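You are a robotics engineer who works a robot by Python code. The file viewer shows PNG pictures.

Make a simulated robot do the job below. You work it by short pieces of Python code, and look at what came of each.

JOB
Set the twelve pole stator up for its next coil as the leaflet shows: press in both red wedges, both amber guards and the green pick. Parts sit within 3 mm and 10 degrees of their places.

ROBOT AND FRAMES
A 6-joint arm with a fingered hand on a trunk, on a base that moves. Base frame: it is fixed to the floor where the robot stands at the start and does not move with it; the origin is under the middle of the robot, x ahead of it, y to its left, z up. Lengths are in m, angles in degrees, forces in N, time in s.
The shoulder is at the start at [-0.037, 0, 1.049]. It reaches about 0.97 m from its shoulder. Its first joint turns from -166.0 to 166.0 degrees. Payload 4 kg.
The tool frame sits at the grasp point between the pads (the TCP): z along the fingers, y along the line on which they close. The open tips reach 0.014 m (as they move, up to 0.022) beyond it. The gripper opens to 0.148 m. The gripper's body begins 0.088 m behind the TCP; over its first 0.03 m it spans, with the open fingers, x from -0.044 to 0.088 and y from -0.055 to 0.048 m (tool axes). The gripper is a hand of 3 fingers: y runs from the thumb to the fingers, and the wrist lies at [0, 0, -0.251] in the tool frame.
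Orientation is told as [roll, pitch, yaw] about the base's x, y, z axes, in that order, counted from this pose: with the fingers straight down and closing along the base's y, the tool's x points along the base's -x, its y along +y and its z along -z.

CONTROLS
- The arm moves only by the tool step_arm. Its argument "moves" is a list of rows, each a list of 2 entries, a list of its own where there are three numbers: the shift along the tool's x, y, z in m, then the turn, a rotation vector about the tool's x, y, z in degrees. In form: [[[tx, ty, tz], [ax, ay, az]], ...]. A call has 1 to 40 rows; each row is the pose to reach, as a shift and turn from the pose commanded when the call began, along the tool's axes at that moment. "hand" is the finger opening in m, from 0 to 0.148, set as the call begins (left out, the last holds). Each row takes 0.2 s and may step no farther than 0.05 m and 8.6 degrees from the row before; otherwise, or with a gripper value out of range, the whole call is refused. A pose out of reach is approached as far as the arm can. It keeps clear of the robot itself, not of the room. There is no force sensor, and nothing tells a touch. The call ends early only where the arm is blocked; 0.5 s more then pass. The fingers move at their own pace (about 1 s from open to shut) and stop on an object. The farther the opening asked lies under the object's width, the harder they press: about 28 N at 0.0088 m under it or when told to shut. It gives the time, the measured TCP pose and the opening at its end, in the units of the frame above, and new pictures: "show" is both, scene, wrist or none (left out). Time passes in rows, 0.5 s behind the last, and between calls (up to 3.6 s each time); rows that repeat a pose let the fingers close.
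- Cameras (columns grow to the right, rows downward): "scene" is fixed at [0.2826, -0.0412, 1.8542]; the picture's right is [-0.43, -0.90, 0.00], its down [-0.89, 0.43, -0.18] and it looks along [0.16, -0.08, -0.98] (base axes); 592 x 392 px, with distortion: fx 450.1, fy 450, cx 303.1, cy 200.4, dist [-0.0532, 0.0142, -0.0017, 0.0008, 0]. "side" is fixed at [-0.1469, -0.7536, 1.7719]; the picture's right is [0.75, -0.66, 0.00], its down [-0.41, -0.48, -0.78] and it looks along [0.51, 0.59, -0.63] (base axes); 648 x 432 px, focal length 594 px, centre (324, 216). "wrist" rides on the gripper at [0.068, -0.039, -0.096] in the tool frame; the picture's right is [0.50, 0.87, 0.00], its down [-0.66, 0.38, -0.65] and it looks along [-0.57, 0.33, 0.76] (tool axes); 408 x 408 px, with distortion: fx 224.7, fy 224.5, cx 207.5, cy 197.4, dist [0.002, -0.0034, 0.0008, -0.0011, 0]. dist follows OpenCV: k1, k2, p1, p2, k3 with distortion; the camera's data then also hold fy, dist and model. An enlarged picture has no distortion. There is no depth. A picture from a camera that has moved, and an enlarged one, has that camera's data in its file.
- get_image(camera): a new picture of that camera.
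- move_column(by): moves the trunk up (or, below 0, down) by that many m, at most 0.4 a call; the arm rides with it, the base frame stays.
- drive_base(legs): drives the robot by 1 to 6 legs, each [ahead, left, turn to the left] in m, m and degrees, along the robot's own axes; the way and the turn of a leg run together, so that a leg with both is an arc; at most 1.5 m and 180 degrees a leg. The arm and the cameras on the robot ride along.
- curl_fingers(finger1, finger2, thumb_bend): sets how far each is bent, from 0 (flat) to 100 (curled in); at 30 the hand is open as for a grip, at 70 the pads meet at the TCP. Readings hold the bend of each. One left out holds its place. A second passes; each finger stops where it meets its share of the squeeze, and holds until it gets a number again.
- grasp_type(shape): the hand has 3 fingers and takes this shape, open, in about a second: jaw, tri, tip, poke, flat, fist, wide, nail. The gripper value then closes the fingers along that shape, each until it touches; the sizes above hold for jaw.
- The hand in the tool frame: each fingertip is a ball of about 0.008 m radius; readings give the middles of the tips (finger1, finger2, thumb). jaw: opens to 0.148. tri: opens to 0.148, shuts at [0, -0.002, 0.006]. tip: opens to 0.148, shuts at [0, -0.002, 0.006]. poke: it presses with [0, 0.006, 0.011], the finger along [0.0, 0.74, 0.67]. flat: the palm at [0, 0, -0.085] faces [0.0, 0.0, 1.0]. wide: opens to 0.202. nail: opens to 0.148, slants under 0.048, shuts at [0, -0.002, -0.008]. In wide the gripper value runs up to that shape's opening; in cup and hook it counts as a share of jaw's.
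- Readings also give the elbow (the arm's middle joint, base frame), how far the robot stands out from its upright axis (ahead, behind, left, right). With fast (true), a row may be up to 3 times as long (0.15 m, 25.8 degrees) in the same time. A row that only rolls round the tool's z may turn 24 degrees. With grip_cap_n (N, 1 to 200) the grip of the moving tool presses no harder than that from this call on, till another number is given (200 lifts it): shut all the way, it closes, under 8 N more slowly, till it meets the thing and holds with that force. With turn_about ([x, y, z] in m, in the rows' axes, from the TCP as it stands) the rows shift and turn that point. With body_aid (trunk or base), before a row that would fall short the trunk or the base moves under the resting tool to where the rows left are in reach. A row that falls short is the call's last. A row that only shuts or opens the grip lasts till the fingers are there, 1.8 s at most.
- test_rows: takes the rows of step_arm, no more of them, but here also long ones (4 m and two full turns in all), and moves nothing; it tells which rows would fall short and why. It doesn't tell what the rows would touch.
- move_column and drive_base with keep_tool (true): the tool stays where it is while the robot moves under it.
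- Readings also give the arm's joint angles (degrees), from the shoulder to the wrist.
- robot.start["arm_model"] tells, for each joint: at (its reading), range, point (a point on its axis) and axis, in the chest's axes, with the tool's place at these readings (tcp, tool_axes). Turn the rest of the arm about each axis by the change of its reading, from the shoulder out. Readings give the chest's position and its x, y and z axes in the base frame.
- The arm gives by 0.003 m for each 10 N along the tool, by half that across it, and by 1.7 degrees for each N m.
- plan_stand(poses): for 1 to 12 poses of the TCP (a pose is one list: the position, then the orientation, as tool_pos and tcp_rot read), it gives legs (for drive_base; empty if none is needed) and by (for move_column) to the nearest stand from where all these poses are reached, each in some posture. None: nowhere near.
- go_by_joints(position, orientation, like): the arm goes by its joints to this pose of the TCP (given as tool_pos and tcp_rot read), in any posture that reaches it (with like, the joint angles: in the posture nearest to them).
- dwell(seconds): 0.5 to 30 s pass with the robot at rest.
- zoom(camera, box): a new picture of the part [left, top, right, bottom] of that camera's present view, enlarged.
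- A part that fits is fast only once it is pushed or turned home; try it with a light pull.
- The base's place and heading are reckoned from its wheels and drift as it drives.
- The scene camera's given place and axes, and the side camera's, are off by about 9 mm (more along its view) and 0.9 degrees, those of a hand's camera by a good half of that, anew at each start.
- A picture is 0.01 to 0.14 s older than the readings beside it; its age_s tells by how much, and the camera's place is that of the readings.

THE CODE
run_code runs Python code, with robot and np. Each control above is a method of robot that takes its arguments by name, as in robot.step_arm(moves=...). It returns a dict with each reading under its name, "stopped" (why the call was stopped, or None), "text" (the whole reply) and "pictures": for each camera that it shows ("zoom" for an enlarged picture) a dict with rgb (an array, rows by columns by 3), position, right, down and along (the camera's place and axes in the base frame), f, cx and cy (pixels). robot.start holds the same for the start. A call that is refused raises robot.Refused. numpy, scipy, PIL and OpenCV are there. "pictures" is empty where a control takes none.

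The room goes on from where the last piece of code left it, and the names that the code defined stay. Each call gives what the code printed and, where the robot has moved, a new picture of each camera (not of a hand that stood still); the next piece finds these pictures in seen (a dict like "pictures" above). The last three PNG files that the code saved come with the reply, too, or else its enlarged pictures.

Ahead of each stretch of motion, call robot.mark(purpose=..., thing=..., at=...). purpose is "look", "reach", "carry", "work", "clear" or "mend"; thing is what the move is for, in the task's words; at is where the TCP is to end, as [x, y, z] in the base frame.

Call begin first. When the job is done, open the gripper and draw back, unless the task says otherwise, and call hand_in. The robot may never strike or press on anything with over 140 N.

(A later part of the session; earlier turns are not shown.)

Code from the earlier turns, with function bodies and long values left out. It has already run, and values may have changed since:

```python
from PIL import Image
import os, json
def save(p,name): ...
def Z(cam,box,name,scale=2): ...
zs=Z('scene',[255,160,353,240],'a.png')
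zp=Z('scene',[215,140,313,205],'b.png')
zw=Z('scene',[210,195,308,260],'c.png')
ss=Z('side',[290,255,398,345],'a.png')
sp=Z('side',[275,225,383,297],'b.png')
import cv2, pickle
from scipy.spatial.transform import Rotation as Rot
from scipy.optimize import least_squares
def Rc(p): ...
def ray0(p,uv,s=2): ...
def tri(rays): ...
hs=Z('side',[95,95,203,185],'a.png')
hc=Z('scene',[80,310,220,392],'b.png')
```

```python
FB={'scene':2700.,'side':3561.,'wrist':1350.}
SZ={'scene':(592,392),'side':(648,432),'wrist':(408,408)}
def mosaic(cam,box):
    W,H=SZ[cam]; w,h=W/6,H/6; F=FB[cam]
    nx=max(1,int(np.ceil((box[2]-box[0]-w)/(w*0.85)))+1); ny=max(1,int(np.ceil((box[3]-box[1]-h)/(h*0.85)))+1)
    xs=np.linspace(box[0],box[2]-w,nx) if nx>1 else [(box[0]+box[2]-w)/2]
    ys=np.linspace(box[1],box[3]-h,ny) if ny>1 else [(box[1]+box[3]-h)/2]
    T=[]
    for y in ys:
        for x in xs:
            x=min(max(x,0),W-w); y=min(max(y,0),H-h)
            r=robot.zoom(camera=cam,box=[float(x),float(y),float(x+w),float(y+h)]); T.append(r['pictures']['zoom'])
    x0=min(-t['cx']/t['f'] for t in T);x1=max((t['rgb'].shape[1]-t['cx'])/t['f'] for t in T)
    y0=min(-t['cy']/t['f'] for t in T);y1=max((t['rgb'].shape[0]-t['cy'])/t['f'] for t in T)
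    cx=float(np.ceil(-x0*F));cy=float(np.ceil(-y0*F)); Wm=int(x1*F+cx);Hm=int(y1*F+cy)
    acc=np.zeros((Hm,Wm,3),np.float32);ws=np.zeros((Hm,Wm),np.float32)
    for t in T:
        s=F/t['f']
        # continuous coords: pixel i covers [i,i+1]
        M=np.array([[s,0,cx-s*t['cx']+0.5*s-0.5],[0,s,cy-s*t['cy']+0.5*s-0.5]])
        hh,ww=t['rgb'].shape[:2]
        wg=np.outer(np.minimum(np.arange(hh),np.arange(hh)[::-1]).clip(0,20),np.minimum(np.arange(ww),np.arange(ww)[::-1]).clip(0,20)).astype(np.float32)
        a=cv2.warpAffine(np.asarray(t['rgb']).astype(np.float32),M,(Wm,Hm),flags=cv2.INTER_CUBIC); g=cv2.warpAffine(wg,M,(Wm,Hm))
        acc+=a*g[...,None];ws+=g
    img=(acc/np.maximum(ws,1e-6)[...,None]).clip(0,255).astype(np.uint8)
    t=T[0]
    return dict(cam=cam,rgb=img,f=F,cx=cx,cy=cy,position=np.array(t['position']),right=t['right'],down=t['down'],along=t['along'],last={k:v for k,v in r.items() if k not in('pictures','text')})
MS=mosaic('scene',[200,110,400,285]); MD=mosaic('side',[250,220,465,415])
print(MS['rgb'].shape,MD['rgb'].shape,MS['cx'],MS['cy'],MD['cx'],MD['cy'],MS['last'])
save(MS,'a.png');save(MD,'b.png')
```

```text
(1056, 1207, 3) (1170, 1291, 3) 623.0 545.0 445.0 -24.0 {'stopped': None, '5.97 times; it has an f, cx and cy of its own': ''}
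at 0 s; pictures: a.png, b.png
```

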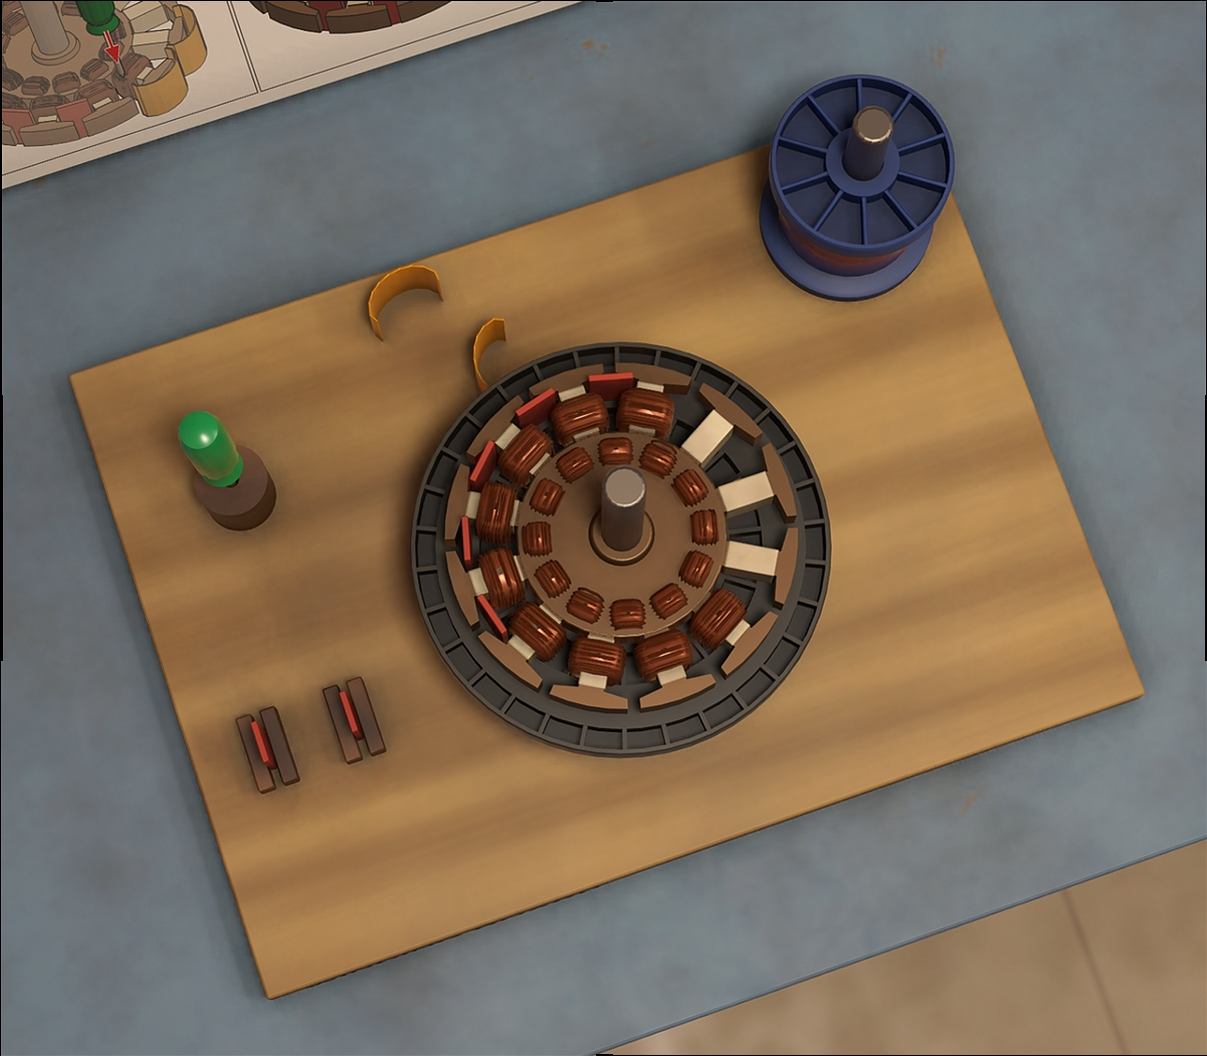

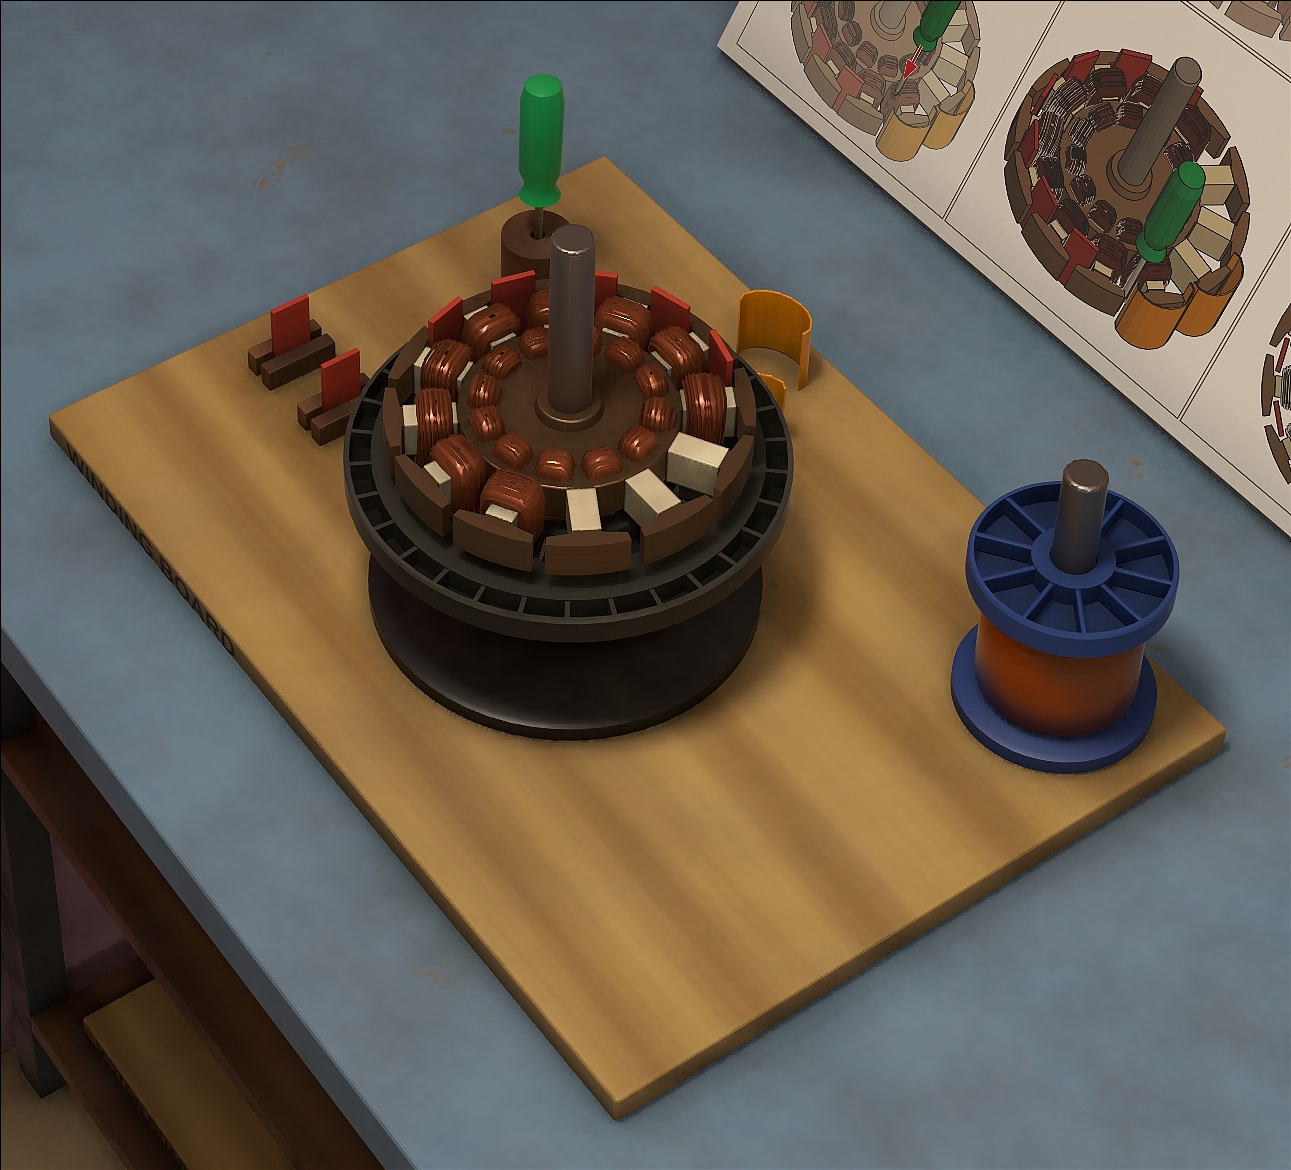

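```python
from PIL import ImageDraw
def view(M,box,k,name,pts=None,lines=None,gain=1.0,gamma=1.0):
    x0,y0,x1,y1=box
    A=np.array([[k,0,-x0*k+0.5*k-0.5],[0,k,-y0*k+0.5*k-0.5]],float)
    im=cv2.warpAffine(np.asarray(M['rgb']).astype(np.uint8),A,(int((x1-x0)*k),int((y1-y0)*k)),flags=cv2.INTER_CUBIC)
    if gain!=1 or gamma!=1: im=(255*((im/255.)**gamma)*gain).clip(0,255).astype(np.uint8)
    im=np.ascontiguousarray(im)
    f=lambda p:(int(round(((p[0]-x0)*k-.5)*16)),int(round(((p[1]-y0)*k-.5)*16)))
    for L in (lines or []):
        col=(0,255,255)
        if isinstance(L,tuple): L,col=L
        for a,b in zip(L[:-1],L[1:]): cv2.line(im,f(a),f(b),col,1,cv2.LINE_AA,4)
    if pts is not None:
        for p in pts: cv2.circle(im,f(p),40,(0,255,0),1,cv2.LINE_AA,4)
    Image.fromarray(im).save(name)
view(MS,[430,350,830,730],3,'a.png',gamma=0.8); view(MD,[370,210,790,600],3,'b.png',gamma=0.7)
```

```text
at 0 s; pictures: a.png, b.png
```

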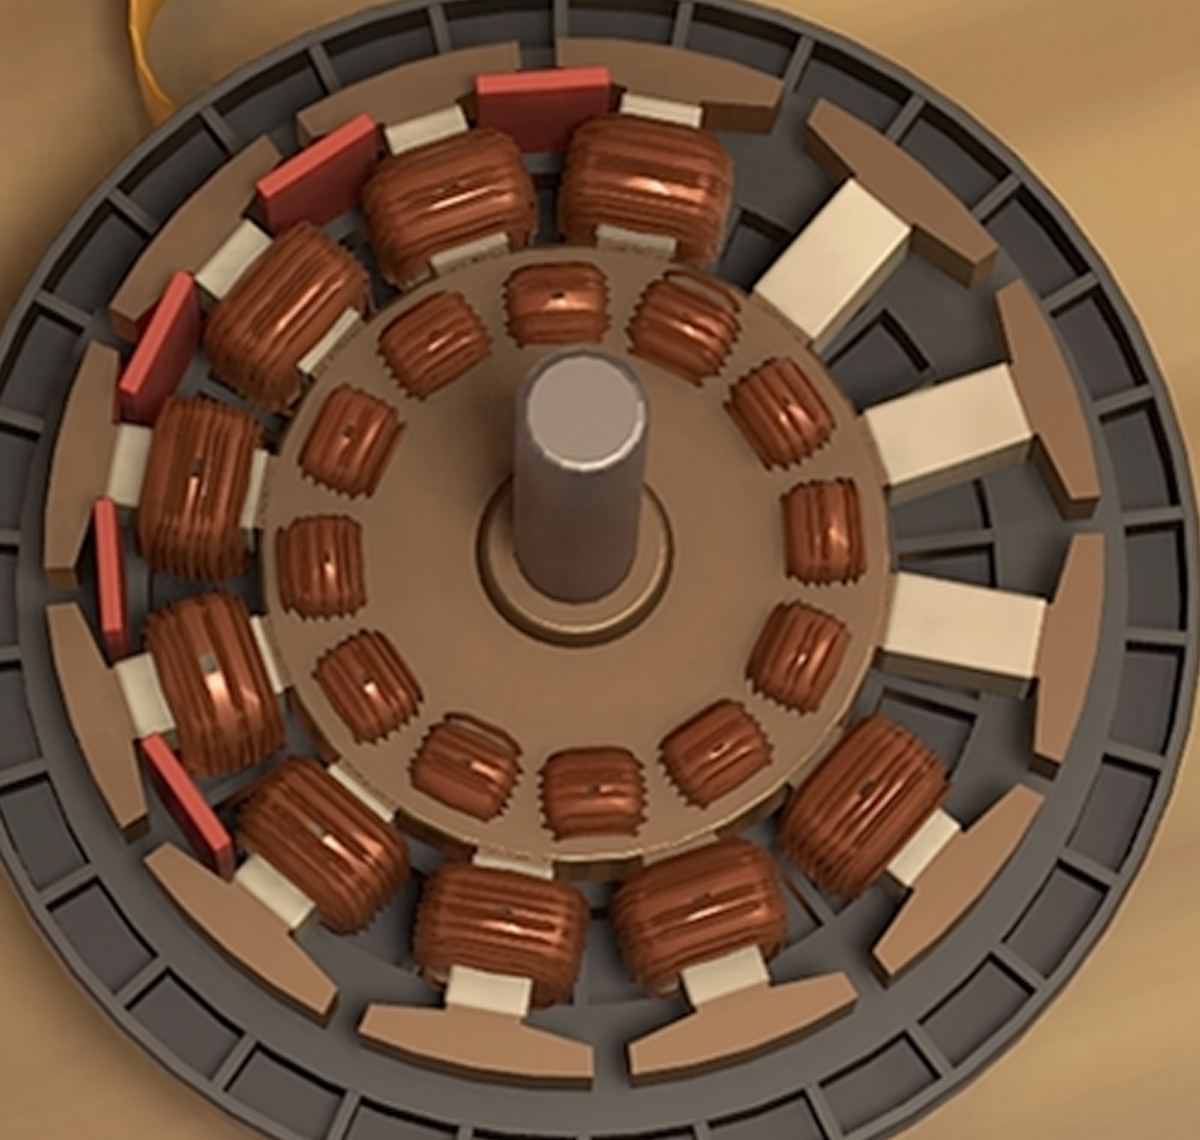

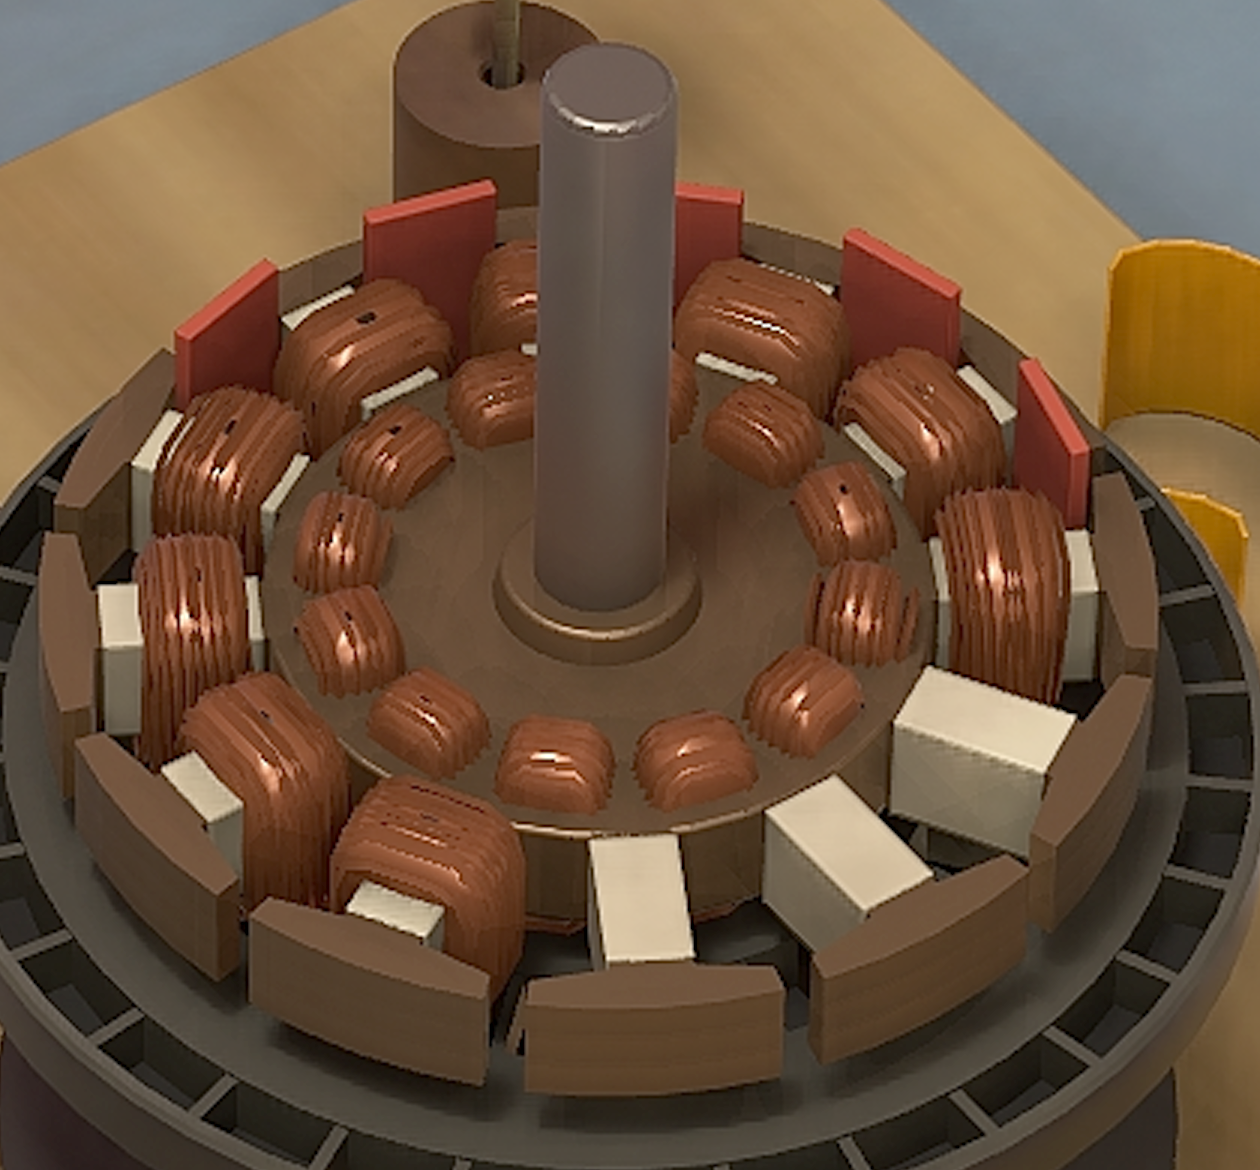

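```python
MW0=mosaic('wrist',[0,0,408,408]); MW0['pose']=(np.array(robot.start['tool_pos']),np.array(robot.start['tcp_rot']))
print(MW0['rgb'].shape,MW0['cx'],MW0['cy'])
view(MW0,[0,0,2440,2440],0.5,'a.png')
def sheet(items,name,k=5,half=30,cols=4,gamma=0.8):
    n=len(items);S=int(2*half*k);rows=(n+cols-1)//cols
    out=Image.new('RGB',(cols*S,rows*S))
    for i,(M,c) in enumerate(items):
        view(M,[c[0]-half,c[1]-half,c[0]+half,c[1]+half],k,'_t.png',gamma=gamma)
        im=Image.open('_t.png').copy(); d=ImageDraw.Draw(im); h=S/2
        for a in [(h-20,h,h-6,h),(h+6,h,h+20,h),(h,h-20,h,h-6),(h,h+6,h,h+20)]: d.line([x-.5 for x in a],fill=(0,255,0))
        d.text((3,3),'%d: %.1f,%.1f'%(i,c[0],c[1]),fill=(255,255,255))
        out.paste(im,((i%cols)*S,(i//cols)*S))
    os.remove('_t.png'); out.save(name)
sheet([(MS,(70,376)),(MS,(268,997)),(MS,(1143,693)),(MS,(873,124)),(MD,(605,157)),(MD,(50,415)),(MD,(614,1103)),(MD,(1225,729)),(MD,(1085,471)),(MD,(614,1121)),(MD,(543,85)),(MS,(199,430))],'b.png')
```

```text
(2474, 2471, 3) 1253.0 1200.0
at 0 s; pictures: a.png, b.png
```

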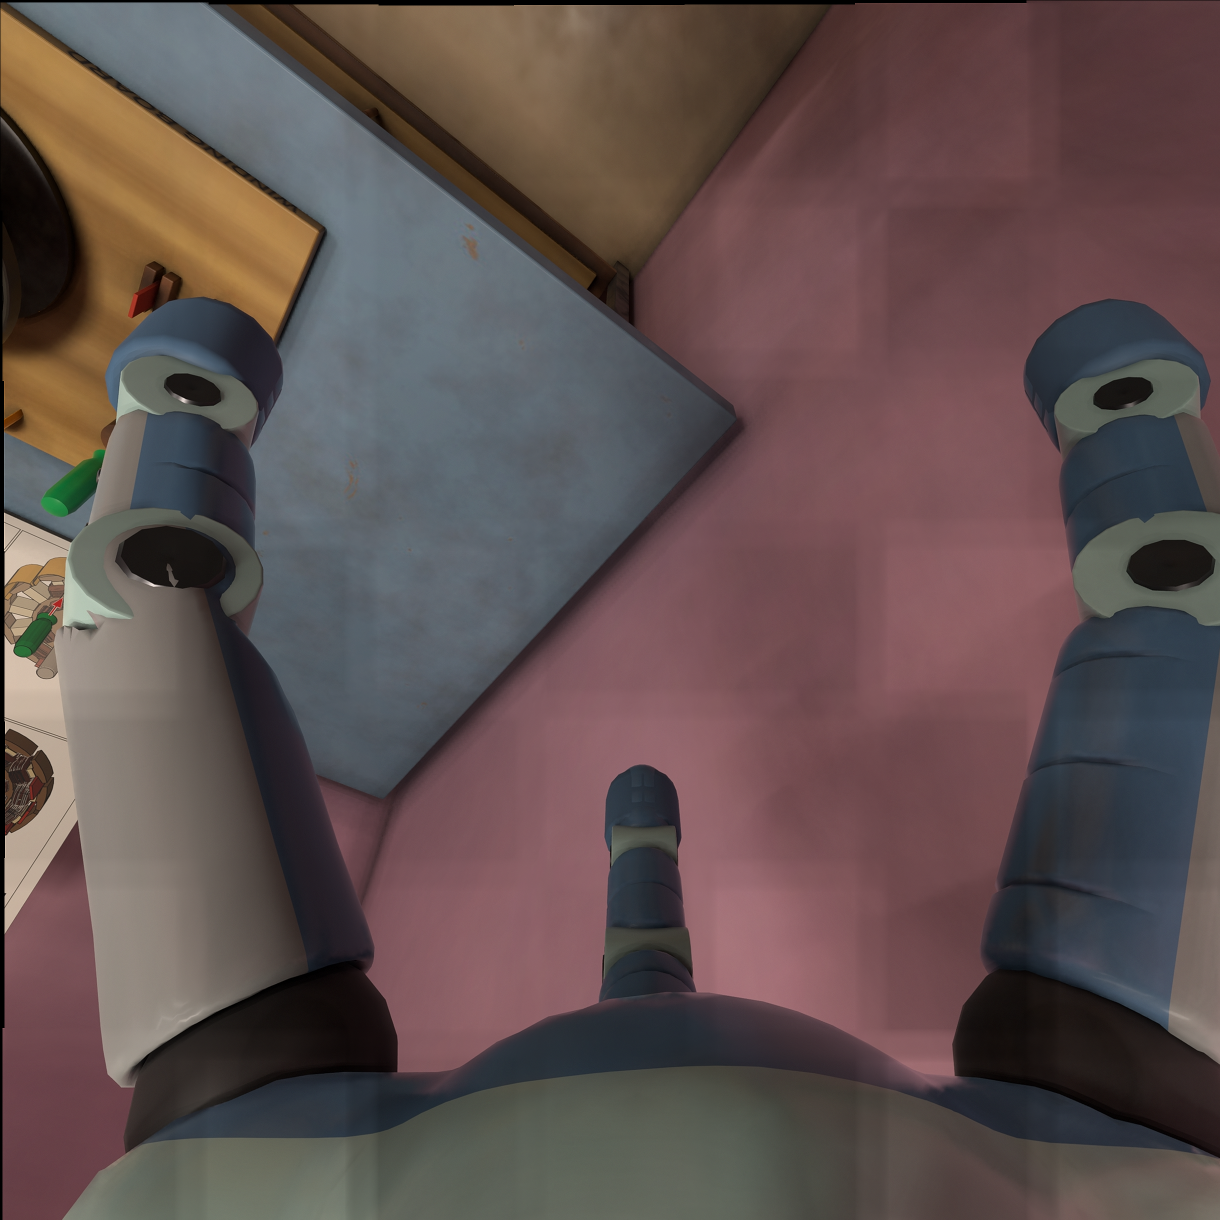

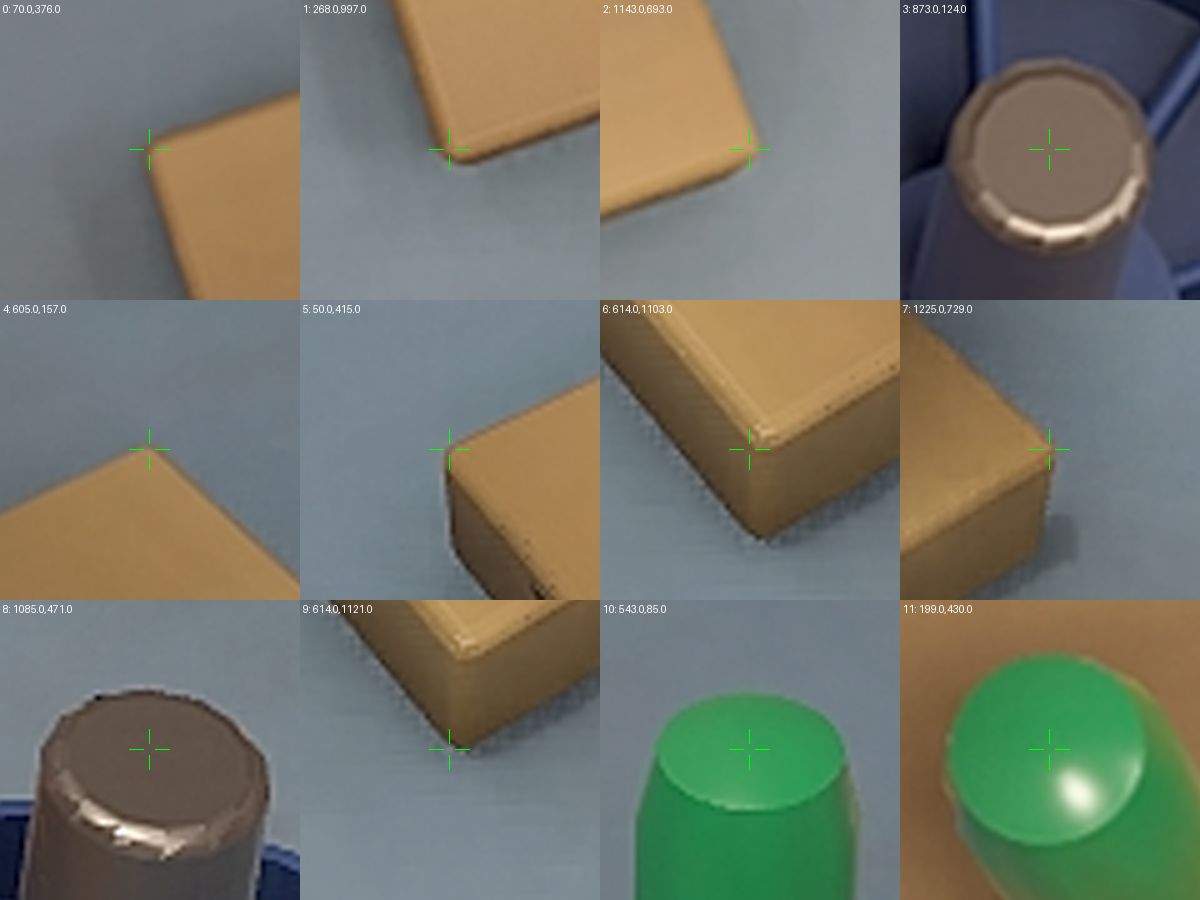

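```python
def multi(items,name,cols=2,**kw):
    ims=[]
    for it in items:
        M,box,k=it[:3]; o=dict(kw); 
        if len(it)>3:o.update(it[3])
        view(M,box,k,'_t.png',**o); ims.append(Image.open('_t.png').copy())
    os.remove('_t.png')
    w=max(i.width for i in ims);h=max(i.height for i in ims);rows=(len(ims)+cols-1)//cols
    out=Image.new('RGB',(w*min(cols,len(ims)),h*rows))
    for j,i in enumerate(ims): out.paste(i,((j%cols)*w,(j//cols)*h))
    out.save(name)
view(MS,[220,660,400,810],6,'a.png',gamma=.8); view(MD,[235,285,385,455],6,'b.png',gamma=.8)
multi([(MS,[355,250,525,410],5),(MD,[720,275,830,435],5)],'c.png',gamma=.8)
```

```text
at 0 s; pictures: a.png, b.png, c.png
```

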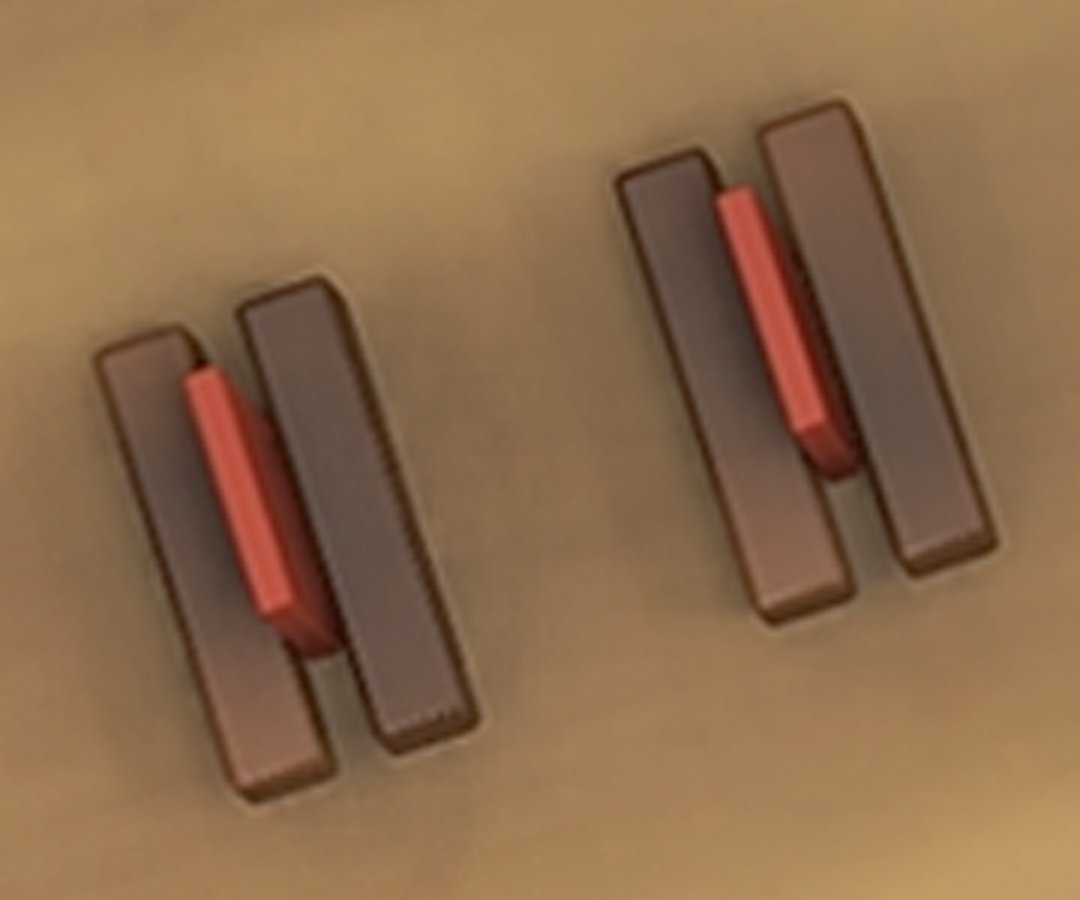

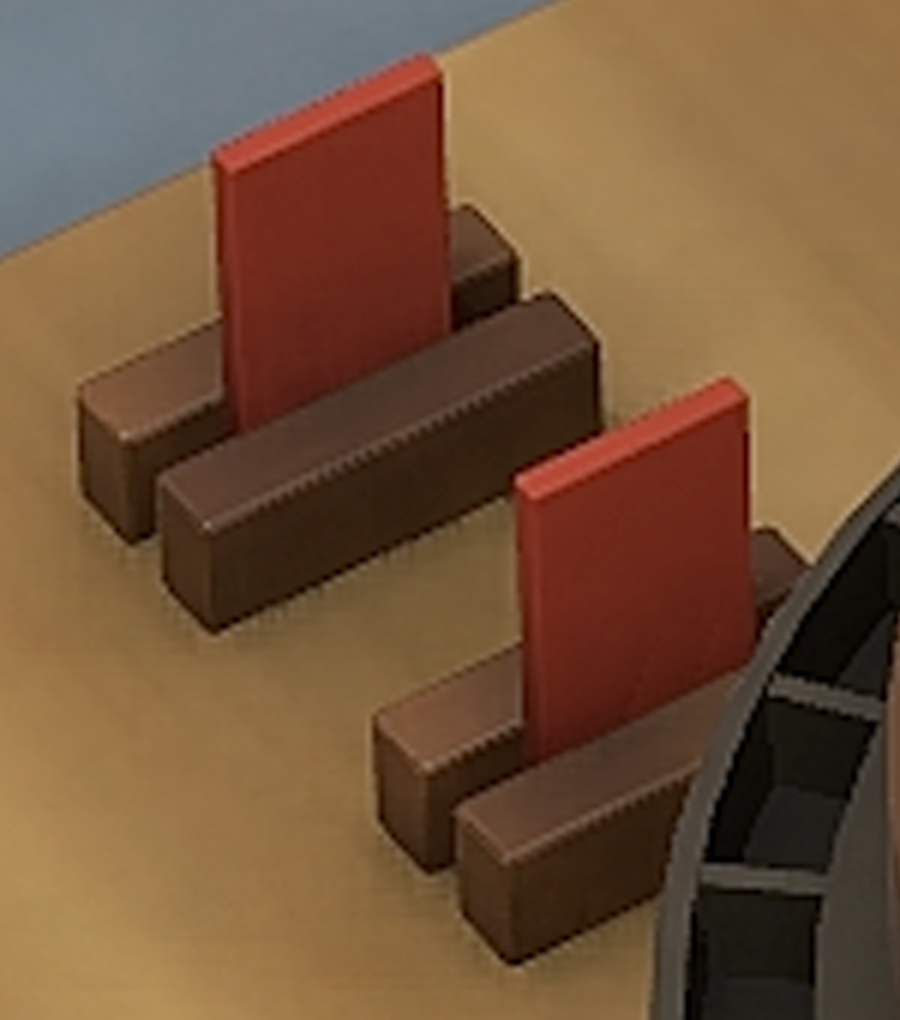

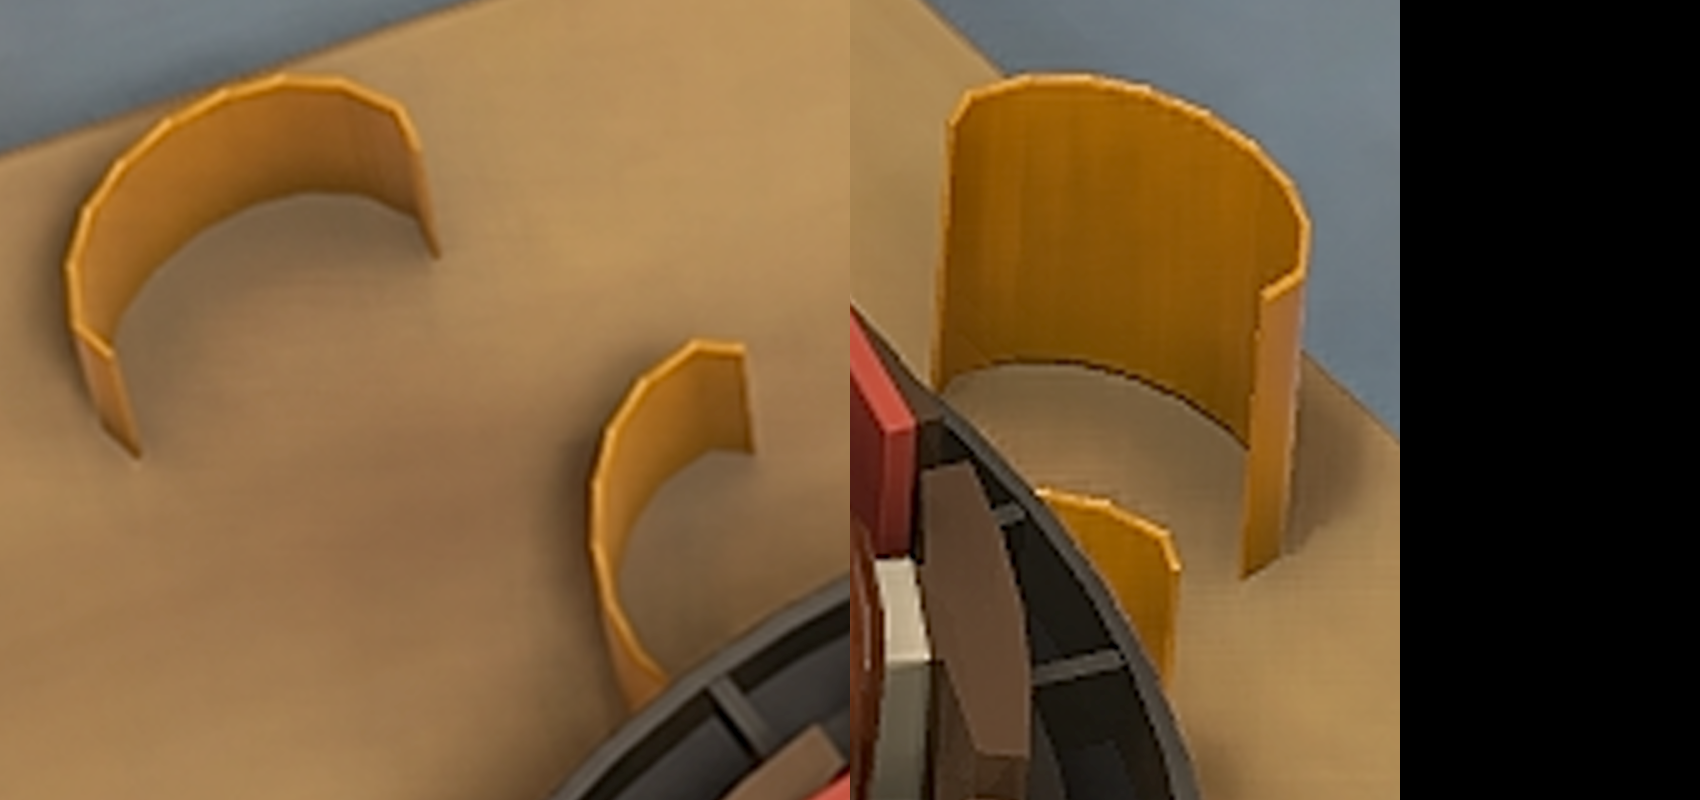

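```python
R0=np.diag([-1.,1,-1])
def Rtool(rpy): return Rot.from_euler('xyz',rpy,degrees=True).as_matrix()@R0
def rpy_of(R): return Rot.from_matrix(R@R0.T).as_euler('xyz',degrees=True)
st=robot.start
pose0=(np.array(st['tool_pos']),Rtool(st['tcp_rot']))
NOM={c:(np.array(st['pictures'][c]['position']),Rc(st['pictures'][c])) for c in('scene','side')}
w=st['pictures']['wrist']; NOM['wrist']=(pose0[1].T@(np.array(w['position'])-pose0[0]),pose0[1].T@Rc(w)); print(NOM['wrist'])
MW0['pose']=pose0
for z_,c_ in ((hs,'side'),(hc,'scene')): z_['cam']=c_; z_['pose']=pose0
P={}; PRI={}   # parameters, priors
def par(n,v,s=None):
    P[n]=np.array(v,float).ravel()
    if s is not None: PRI[n]=(P[n].copy(),np.broadcast_to(np.array(s,float),P[n].shape).copy())
par('scene',np.zeros(6),[.005,.005,.008]+[np.radians(.6)]*3);par('side',np.zeros(6),[.005,.005,.008]+[np.radians(.6)]*3);par('wrist',np.zeros(6),[.003,.003,.005]+[np.radians(.4)]*3)
def campose(M,Q=None):
    Q=Q or P; c=M['cam']; p,R=NOM[c]; d=Q[c]
    p=p+R@d[:3]; R=R@Rot.from_rotvec(d[3:]).as_matrix()
    if c=='wrist':
        tp,tR=toolpose(M,Q); p=tp+tR@p; R=tR@R
    return p,R
def toolpose(M,Q=None):
    Q=Q or P; tp,tR=M['pose']
    if M.get('dp') in Q:
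        e=Q[M['dp']]; tp=tp+e[:3]; tR=Rot.from_rotvec(e[3:]).as_matrix()@tR
    return tp,tR
def proj(M,X,Q=None,cp=None):
    p,R=cp or campose(M,Q); c=(np.asarray(X,float)-p)@R
    return np.stack([c[...,0]/c[...,2]*M['f']+M['cx'],c[...,1]/c[...,2]*M['f']+M['cy']],-1)
def ray(M,uv,Q=None):
    p,R=campose(M,Q); d=R@np.array([(uv[0]-M['cx'])/M['f'],(uv[1]-M['cy'])/M['f'],1]); return p,d/np.linalg.norm(d)
def onz(M,uv,z):
    p,d=ray(M,uv); return p+d*(z-p[2])/d[2]
def st_pt(Q,ang,r,t,z):
    c=Q['stator']; a=c[3]+np.radians(ang)
    return np.array([c[0]+r*np.cos(a)-t*np.sin(a),c[1]+r*np.sin(a)+t*np.cos(a),c[2]+z])
def X_of(key,M,Q):
    k=key[0]
    if k=='shoe':
        _,i,s,w=key; g=Q['shoe']
        return st_pt(Q,30*i,g[0] if w=='i' else g[1],s*(g[2] if w=='i' else g[3]),-g[4] if w=='b' else 0)
    if k=='wedge':
        _,j,s,w=key; g=Q['wedge']
        return st_pt(Q,30*j+15,g[0]+(g[1]/2 if w=='o' else -g[1]/2),s*g[2],g[3])
    if k=='shaft': return st_pt(Q,0,0,0,Q['shaft'][0])
    if k=='board':
        g=Q['board'];a=g[3];u=key[1]*g[4];v=key[2]*g[5]
        return np.array([g[0]+u*np.cos(a)-v*np.sin(a),g[1]+u*np.sin(a)+v*np.cos(a),g[2]])
    if k=='lw':
        g=Q[key[1]];W=Q['wedge'];a=g[3];u=key[2]*W[2];v=key[3]*W[1]/2
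        return np.array([g[0]+u*np.cos(a)-v*np.sin(a),g[1]+u*np.sin(a)+v*np.cos(a),g[2]])
    if k=='free': return Q[key[1]]
    if k=='pin':
        _,n,ph,s=key; g=Q[n]; a=np.radians(ph); tp,tR=toolpose(M,Q); w=s*g[2] if s else 0
        return tp+tR@np.array([g[0]*np.cos(a)-w*np.sin(a),g[0]*np.sin(a)+w*np.cos(a),g[1]])
    if k=='tool':
        tp,tR=toolpose(M,Q); return tp+tR@(Q[key[1]] if isinstance(key[1],str) else np.array(key[1]))
    return XK[k](key,M,Q)
XK={}
OBS=[]
def add(M,org,k,items,sig=0.6):
    for key,uv in items: OBS.append((M,key,np.array(org)+np.array(uv,float)/k,sig))
def solve(names=None,obs=None,verbose=True,thr=2.5):
    obs=OBS if obs is None else obs
    names=list(P) if names is None else names
    ix=np.cumsum([0]+[len(P[n]) for n in names])
    def unpack(x):
        Q=dict(P); Q.update({n:x[a:b] for n,a,b in zip(names,ix[:-1],ix[1:])}); return Q
    def res(x):
        Q=unpack(x); cps={}; out=[]
        for M,key,uv,s in obs:
            if id(M) not in cps: cps[id(M)]=campose(M,Q)
            out.append((proj(M,X_of(key,M,Q),cp=cps[id(M)])-uv)/s)
        for n in names:
            if n in PRI: out.append((Q[n]-PRI[n][0])/PRI[n][1])
        return np.concatenate(out)
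    s=least_squares(res,np.concatenate([P[n] for n in names]),x_scale='jac',loss='soft_l1',f_scale=2.5,diff_step=None)
    P.update({n:v.copy() for n,v in unpack(s.x).items()})
    r=res(s.x)[:2*len(obs)].reshape(-1,2)
    C=np.linalg.pinv(s.jac.T@s.jac); sd=np.sqrt(np.diag(C)); global SD; SD={n:sd[a:b] for n,a,b in zip(names,ix[:-1],ix[1:])}
    if verbose:
        print('rms(sig)',np.sqrt((r**2).mean()))
        for o,e in zip(obs,r):
            if np.abs(e).max()>thr: print('  big',o[0]['cam'],o[1],e*o[3])
par('stator',[.452,-.124,.873,np.radians(-37)]);par('shoe',[.058,.061,.0137,.0137,.014]);par('wedge',[.057,.0025,.008,.01]);par('shaft',[.08])
par('board',[.47,-.13,.785,np.radians(-5),.13,.18]);par('wL',[.452,.033,.809,-.09]);par('wR',[.447,-.003,.809,-.09])
par('picktop',[.555,0,.88]);par('spool',[.55,-.27,.88])
S=lambda i,s,w:('shoe',i,s,w); Wd=lambda j,s,w:('wedge',j,s,w)
add(MS,(430,350),3,[(S(0,1,'o'),(557,40)),(S(0,-1,'o'),(783,80)),(S(0,-1,'i'),(778,105)),(S(1,-1,'o'),(517,42)),(S(1,1,'o'),(298,115)),(S(2,-1,'o'),(270,137)),(S(2,1,'o'),(109,301)),(S(3,-1,'o'),(88,342)),(S(3,1,'o'),(45,570)),(S(3,1,'i'),(73,567)),
(S(4,-1,'o'),(47,608)),(S(4,-1,'i'),(76,603)),(S(4,1,'o'),(121,828)),(S(4,1,'i'),(146,817)),(S(5,-1,'o'),(143,861)),(S(5,-1,'i'),(163,843)),(S(5,1,'o'),(322,1013)),(S(5,1,'i'),(338,990)),
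(S(6,-1,'o'),(360,1031)),(S(6,-1,'i'),(370,1004)),(S(6,1,'o'),(592,1077)),(S(6,1,'i'),(593,1049)),(S(7,-1,'o'),(632,1075)),(S(7,-1,'i'),(629,1046)),(S(7,1,'o'),(857,997)),(S(7,1,'i'),(843,972)),
(S(8,-1,'o'),(890,975)),(S(8,-1,'i'),(872,953)),(S(8,1,'o'),(1043,796)),(S(8,1,'i'),(1019,784)),(S(9,-1,'o'),(1060,764)),(S(9,-1,'i'),(1033,754)),(S(9,1,'o'),(1103,535)),(S(9,1,'i'),(1073,534)),
(S(10,-1,'o'),(1100,496)),(S(10,-1,'i'),(1070,498)),(S(10,1,'o'),(1021,279)),(S(10,1,'i'),(996,292)),(S(11,-1,'o'),(997,248)),(S(11,-1,'i'),(977,264)),(S(11,1,'o'),(820,98)),(S(11,1,'i'),(806,121)),(('shaft',),(585,408)),
(Wd(0,-1,'o'),(607,67)),(Wd(0,1,'o'),(476,75)),(Wd(0,-1,'i'),(608,85)),(Wd(0,1,'i'),(477,93)),(Wd(1,-1,'o'),(364,114)),(Wd(1,1,'o'),(256,184)),(Wd(1,-1,'i'),(374,129)),(Wd(1,1,'i'),(265,198)),
(Wd(2,-1,'o'),(178,270)),(Wd(2,-1,'i'),(194,278)),(Wd(2,1,'o'),(119,386)),(Wd(2,1,'i'),(135,394)),(Wd(3,-1,'o'),(96,501)),(Wd(3,-1,'i'),(115,500)),(Wd(3,1,'o'),(103,630)),(Wd(3,1,'i'),(122,629)),(Wd(4,-1,'o'),(142,742)),(Wd(4,-1,'i'),(158,733)),(Wd(4,1,'o'),(214,852)),(Wd(4,1,'i'),(230,842))])
add(MD,(370,210),3,[(S(9,-1,'o'),(526,1004)),(S(9,-1,'i'),(527,981)),(S(9,1,'o'),(783,990)),(S(9,1,'i'),(773,967)),(S(9,-1,'b'),(526,1091)),(S(9,1,'b'),(780,1075)),(S(8,-1,'o'),(250,916)),(S(8,-1,'i'),(268,897)),(S(8,1,'o'),(487,999)),(S(8,1,'i'),(490,977)),(S(8,-1,'b'),(250,1001)),(S(8,1,'b'),(485,1085)),
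(S(7,-1,'o'),(76,743)),(S(7,-1,'i'),(106,733)),(S(7,1,'o'),(218,896)),(S(7,1,'i'),(239,878)),(S(7,1,'b'),(220,981)),(S(6,-1,'o'),(42,535)),(S(6,-1,'i'),(72,534)),(S(6,1,'o'),(62,712)),(S(6,1,'i'),(90,706)),(S(5,1,'o'),(55,503)),(S(5,1,'i'),(84,507)),(S(5,-1,'o'),(165,348)),
(S(10,-1,'o'),(824,980)),(S(10,-1,'i'),(810,958)),(S(10,1,'o'),(1029,870)),(S(10,1,'i'),(1005,854)),(S(10,-1,'b'),(821,1065)),(S(11,-1,'o'),(1055,846)),(S(11,-1,'i'),(1031,833)),(S(11,1,'o'),(1149,678)),(S(11,1,'i'),(1120,676)),(S(11,-1,'b'),(1051,932)),(S(0,-1,'o'),(1156,649)),(S(0,-1,'i'),(1126,648)),(S(0,1,'o'),(1122,473)),(S(0,1,'i'),(1095,478)),(('shaft',),(610,84)),
(Wd(0,-1,'i'),(1070,452)),(Wd(0,-1,'o'),(1088,447)),(Wd(0,1,'i'),(1019,364)),(Wd(0,1,'o'),(1035,359)),(Wd(1,-1,'i'),(950,299)),(Wd(1,-1,'o'),(961,288)),(Wd(1,1,'i'),(845,239)),(Wd(1,1,'o'),(857,228)),(Wd(3,-1,'o'),(489,180)),(Wd(3,-1,'i'),(496,192)),(Wd(3,1,'o'),(363,213)),(Wd(3,1,'i'),(370,225)),(Wd(4,-1,'o'),(265,260)),(Wd(4,-1,'i'),(278,269)),(Wd(4,1,'o'),(175,329)),(Wd(4,1,'i'),(189,338))])
add(MS,(0,0),1,[(('board',1,1),(69.5,375.5)),(('board',-1,1),(267.5,997)),(('board',-1,-1),(1144.5,693))],1.2)
add(MD,(0,0),1,[(('board',1,1),(605,156)),(('board',-1,1),(49,415)),(('board',-1,-1),(616,1102)),(('board',1,-1),(1226,729))],1.2)
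add(MS,(0,0),1,[(('free','spool'),(873.3,123.4)),(('free','picktop'),(198.6,429.8))]);add(MD,(0,0),1,[(('free','spool'),(1085.5,472)),(('free','picktop'),(543.4,85.4))])
L=lambda n,u,v:('lw',n,u,v)
add(MS,(220,660),6,[(L('wL',1,1),(183,374)),(L('wL',1,-1),(216,363)),(L('wL',-1,1),(261,616)),(L('wL',-1,-1),(294,605)),(L('wR',1,1),(715,194)),(L('wR',1,-1),(749,184)),(L('wR',-1,1),(793,433)),(L('wR',-1,-1),(826,423))])
add(MD,(235,285),6,[(L('wL',1,1),(425,52)),(L('wL',1,-1),(443,73)),(L('wL',-1,1),(212,155)),(L('wL',-1,-1),(229,177)),(L('wR',1,1),(730,376)),(L('wR',1,-1),(748,397)),(L('wR',-1,1),(514,481)),(L('wR',-1,-1),(531,503))])
# hand pins at start (lateral sign: +1 = counter-clockwise in tool xy)
par('pinD0',[.08,-.01,.008]);par('pinM0',[.07,-.04,.009]);par('rivA',[.08,-.03]);par('rivB',[.08,-.02])
add(hs,(0,0),2,[(('pin','pinD0',30,-1),(315,537)),(('pin','pinM0',30,-1),(339,394)),(('pin','pinD0',270,1),(878,645)),(('pin','pinM0',270,1),(814,485)),(('pin','pinD0',150,1),(941,295)),(('pin','pinM0',150,1),(894,188)),(('pin','rivA',270,0),(895,526)),(('pin','rivB',270,0),(913,576))],1.5)
add(hc,(0,0),2,[(('pin','pinD0',150,1),(265,311)),(('pin','pinM0',150,1),(241,368)),(('pin','rivA',270,0),(958,417)),(('pin','rivB',270,0),(991,399))],1.5)
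add(MW0,(0,0),.5,[(('pin','pinD0',270,1),(192,388)),(('pin','pinM0',270,1),(170,556)),(('pin','pinD0',30,-1),(1122,393)),(('pin','pinM0',30,-1),(1170,565))],8)
add(MW0,(0,0),.5,[(('board',-1,1),(321,230)),(('free','picktop'),(56,505)),(L('wR',1,1),(133,319)),(L('wR',-1,1),(137,297))],4)
solve()
for n in P: print(n,P[n],SD[n])
```

```text
(array([ 0.0683, -0.0389, -0.097 ]), array([[ 0.4997, -0.6553, -0.5665],
       [ 0.8662,  0.3775,  0.3274],
       [-0.0007, -0.6543,  0.7563]]))
rms(sig) 0.6914547977494416
  big scene ('shoe', 2, -1, 'o') [-1.9018 -0.3183]
  big scene ('shoe', 2, 1, 'o') [0.1899 2.1625]
scene [-0.0033 -0.0035  0.0027  0.0111  0.0134  0.0088] [0.002  0.0017 0.0041 0.0014 0.0022 0.0028]
side [ 0.0025 -0.002   0.0016  0.0071  0.0038  0.0086] [0.0032 0.0032 0.0063 0.0013 0.0023 0.0019]
wrist [-0.0046 -0.0029 -0.0061  0.0077 -0.0025 -0.0046] [0.0005 0.0023 0.0025 0.0031 0.0028 0.0028]
stator [ 0.4555 -0.1347  0.8962 -0.6497] [0.0014 0.0021 0.0042 0.0029]
shoe [0.0588 0.0621 0.0136 0.0142 0.0139] [0.0003 0.0004 0.0001 0.0001 0.0002]
wedge [0.0557 0.0022 0.0079 0.0111] [0.0003 0.0001 0.0001 0.0001]
shaft [0.0787] [0.0005]
board [ 0.4755 -0.1372  0.8036 -0.1262  0.1301  0.1804] [0.0016 0.0022 0.0047 0.003  0.0008 0.001 ]
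wL [ 0.4545  0.0174  0.8363 -0.1226] [0.0013 0.0014 0.0045 0.0117]
wR [ 0.4501 -0.0175  0.8364 -0.1279] [0.0013 0.0016 0.0045 0.0115]
picktop [ 0.5545 -0.0143  0.908 ] [0.0018 0.0017 0.0043]
spool [ 0.5482 -0.283   0.9158] [0.002  0.003  0.0042]
pinD0 [ 0.0786 -0.0101  0.0082] [0.0006 0.0035 0.0004]
pinM0 [ 0.0669 -0.0422  0.0091] [0.0005 0.0034 0.0004]
rivA [ 0.0791 -0.0345] [0.0009 0.0035]
rivB [ 0.083  -0.0249] [0.0009 0.0035]
at 0 s; pictures: none, as the robot has not moved
```

```python
def c2(org,k,uv): return np.array(org)+np.array(uv,float)/k
g1s=[(112,354),(77,326),(71,265),(85,212),(118,163),(166,124),(224,94),(284,78),(345,84),(398,108),(416,150)]
g1d=[(100,125),(118,93),(165,79),(232,77),(298,90),(358,117),(405,148),(440,185),(456,222),(448,272),(412,294)]
for a,b in zip(g1s,g1d): print(tri([ray(MS,c2((355,250),5,a)),ray(MD,c2((720,275),5,b))]))
print('bottom',tri([ray(MS,c2((355,250),5,(439,259))),ray(MD,c2((720,275),5,(392,579)))]))
def rect(M,z,cx,cy,half,res,ang=0):
    n=int(2*half/res); g=(np.arange(n)+.5)*res-half
    U,V=np.meshgrid(g,-g)  # right=U, up=V ; up = direction ang
    a=np.radians(ang); up=np.array([np.cos(a),np.sin(a)]); rt=np.array([np.sin(a),-np.cos(a)])
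    X=np.stack([cx+U*rt[0]+V*up[0],cy+U*rt[1]+V*up[1],np.full_like(U,z)],-1)
    uv=(proj(M,X)-.5).astype(np.float32)
    return dict(rgb=cv2.remap(np.asarray(M['rgb']).astype(np.uint8),uv[...,0],uv[...,1],cv2.INTER_CUBIC))
multi([(MD,[480,60,610,290],4),(MS,[160,390,290,545],4)],'a.png',gamma=.8)
view(MS,[520,580,830,770],4,'b.png',gamma=.7)
view(MD,[340,360,680,650],4,'c.png',gamma=.55)
```

```text
(array([ 0.5843, -0.093 ,  0.8344]), [2.4818134129963923e-05, 2.4818134129924756e-05])
(array([ 0.5876, -0.0916,  0.8346]), [0.0001066388518390249, 0.0001066388518390224])
(array([ 0.5919, -0.093 ,  0.8346]), [0.00037038589465098197, 0.0003703858946510126])
(array([ 0.5956, -0.096 ,  0.8344]), [4.233327770578635e-05, 4.2333277705593794e-05])
(array([ 0.5983, -0.1001,  0.8342]), [0.0001419695481255126, 0.00014196954812565512])
(array([ 0.5997, -0.105 ,  0.8339]), [0.0002600168863958761, 0.00026001688639567643])
(array([ 0.5997, -0.11  ,  0.8343]), [0.00016185532541871476, 0.0001618553254187152])
(array([ 0.5987, -0.1147,  0.8345]), [9.146767293668825e-05, 9.146767293652276e-05])
(array([ 0.596 , -0.1188,  0.8353]), [0.00018904047956860623, 0.0001890404795687391])
(array([ 0.5925, -0.1216,  0.8345]), [1.2244192836232994e-05, 1.2244192835963806e-05])
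(array([ 0.5888, -0.1214,  0.8344]), [2.492963740460499e-05, 2.4929637404596648e-05])
bottom (array([ 0.5888, -0.1216,  0.8044]), [0.00015190803127069745, 0.00015190803127065587])
at 0 s; pictures: a.png, b.png, c.png
```

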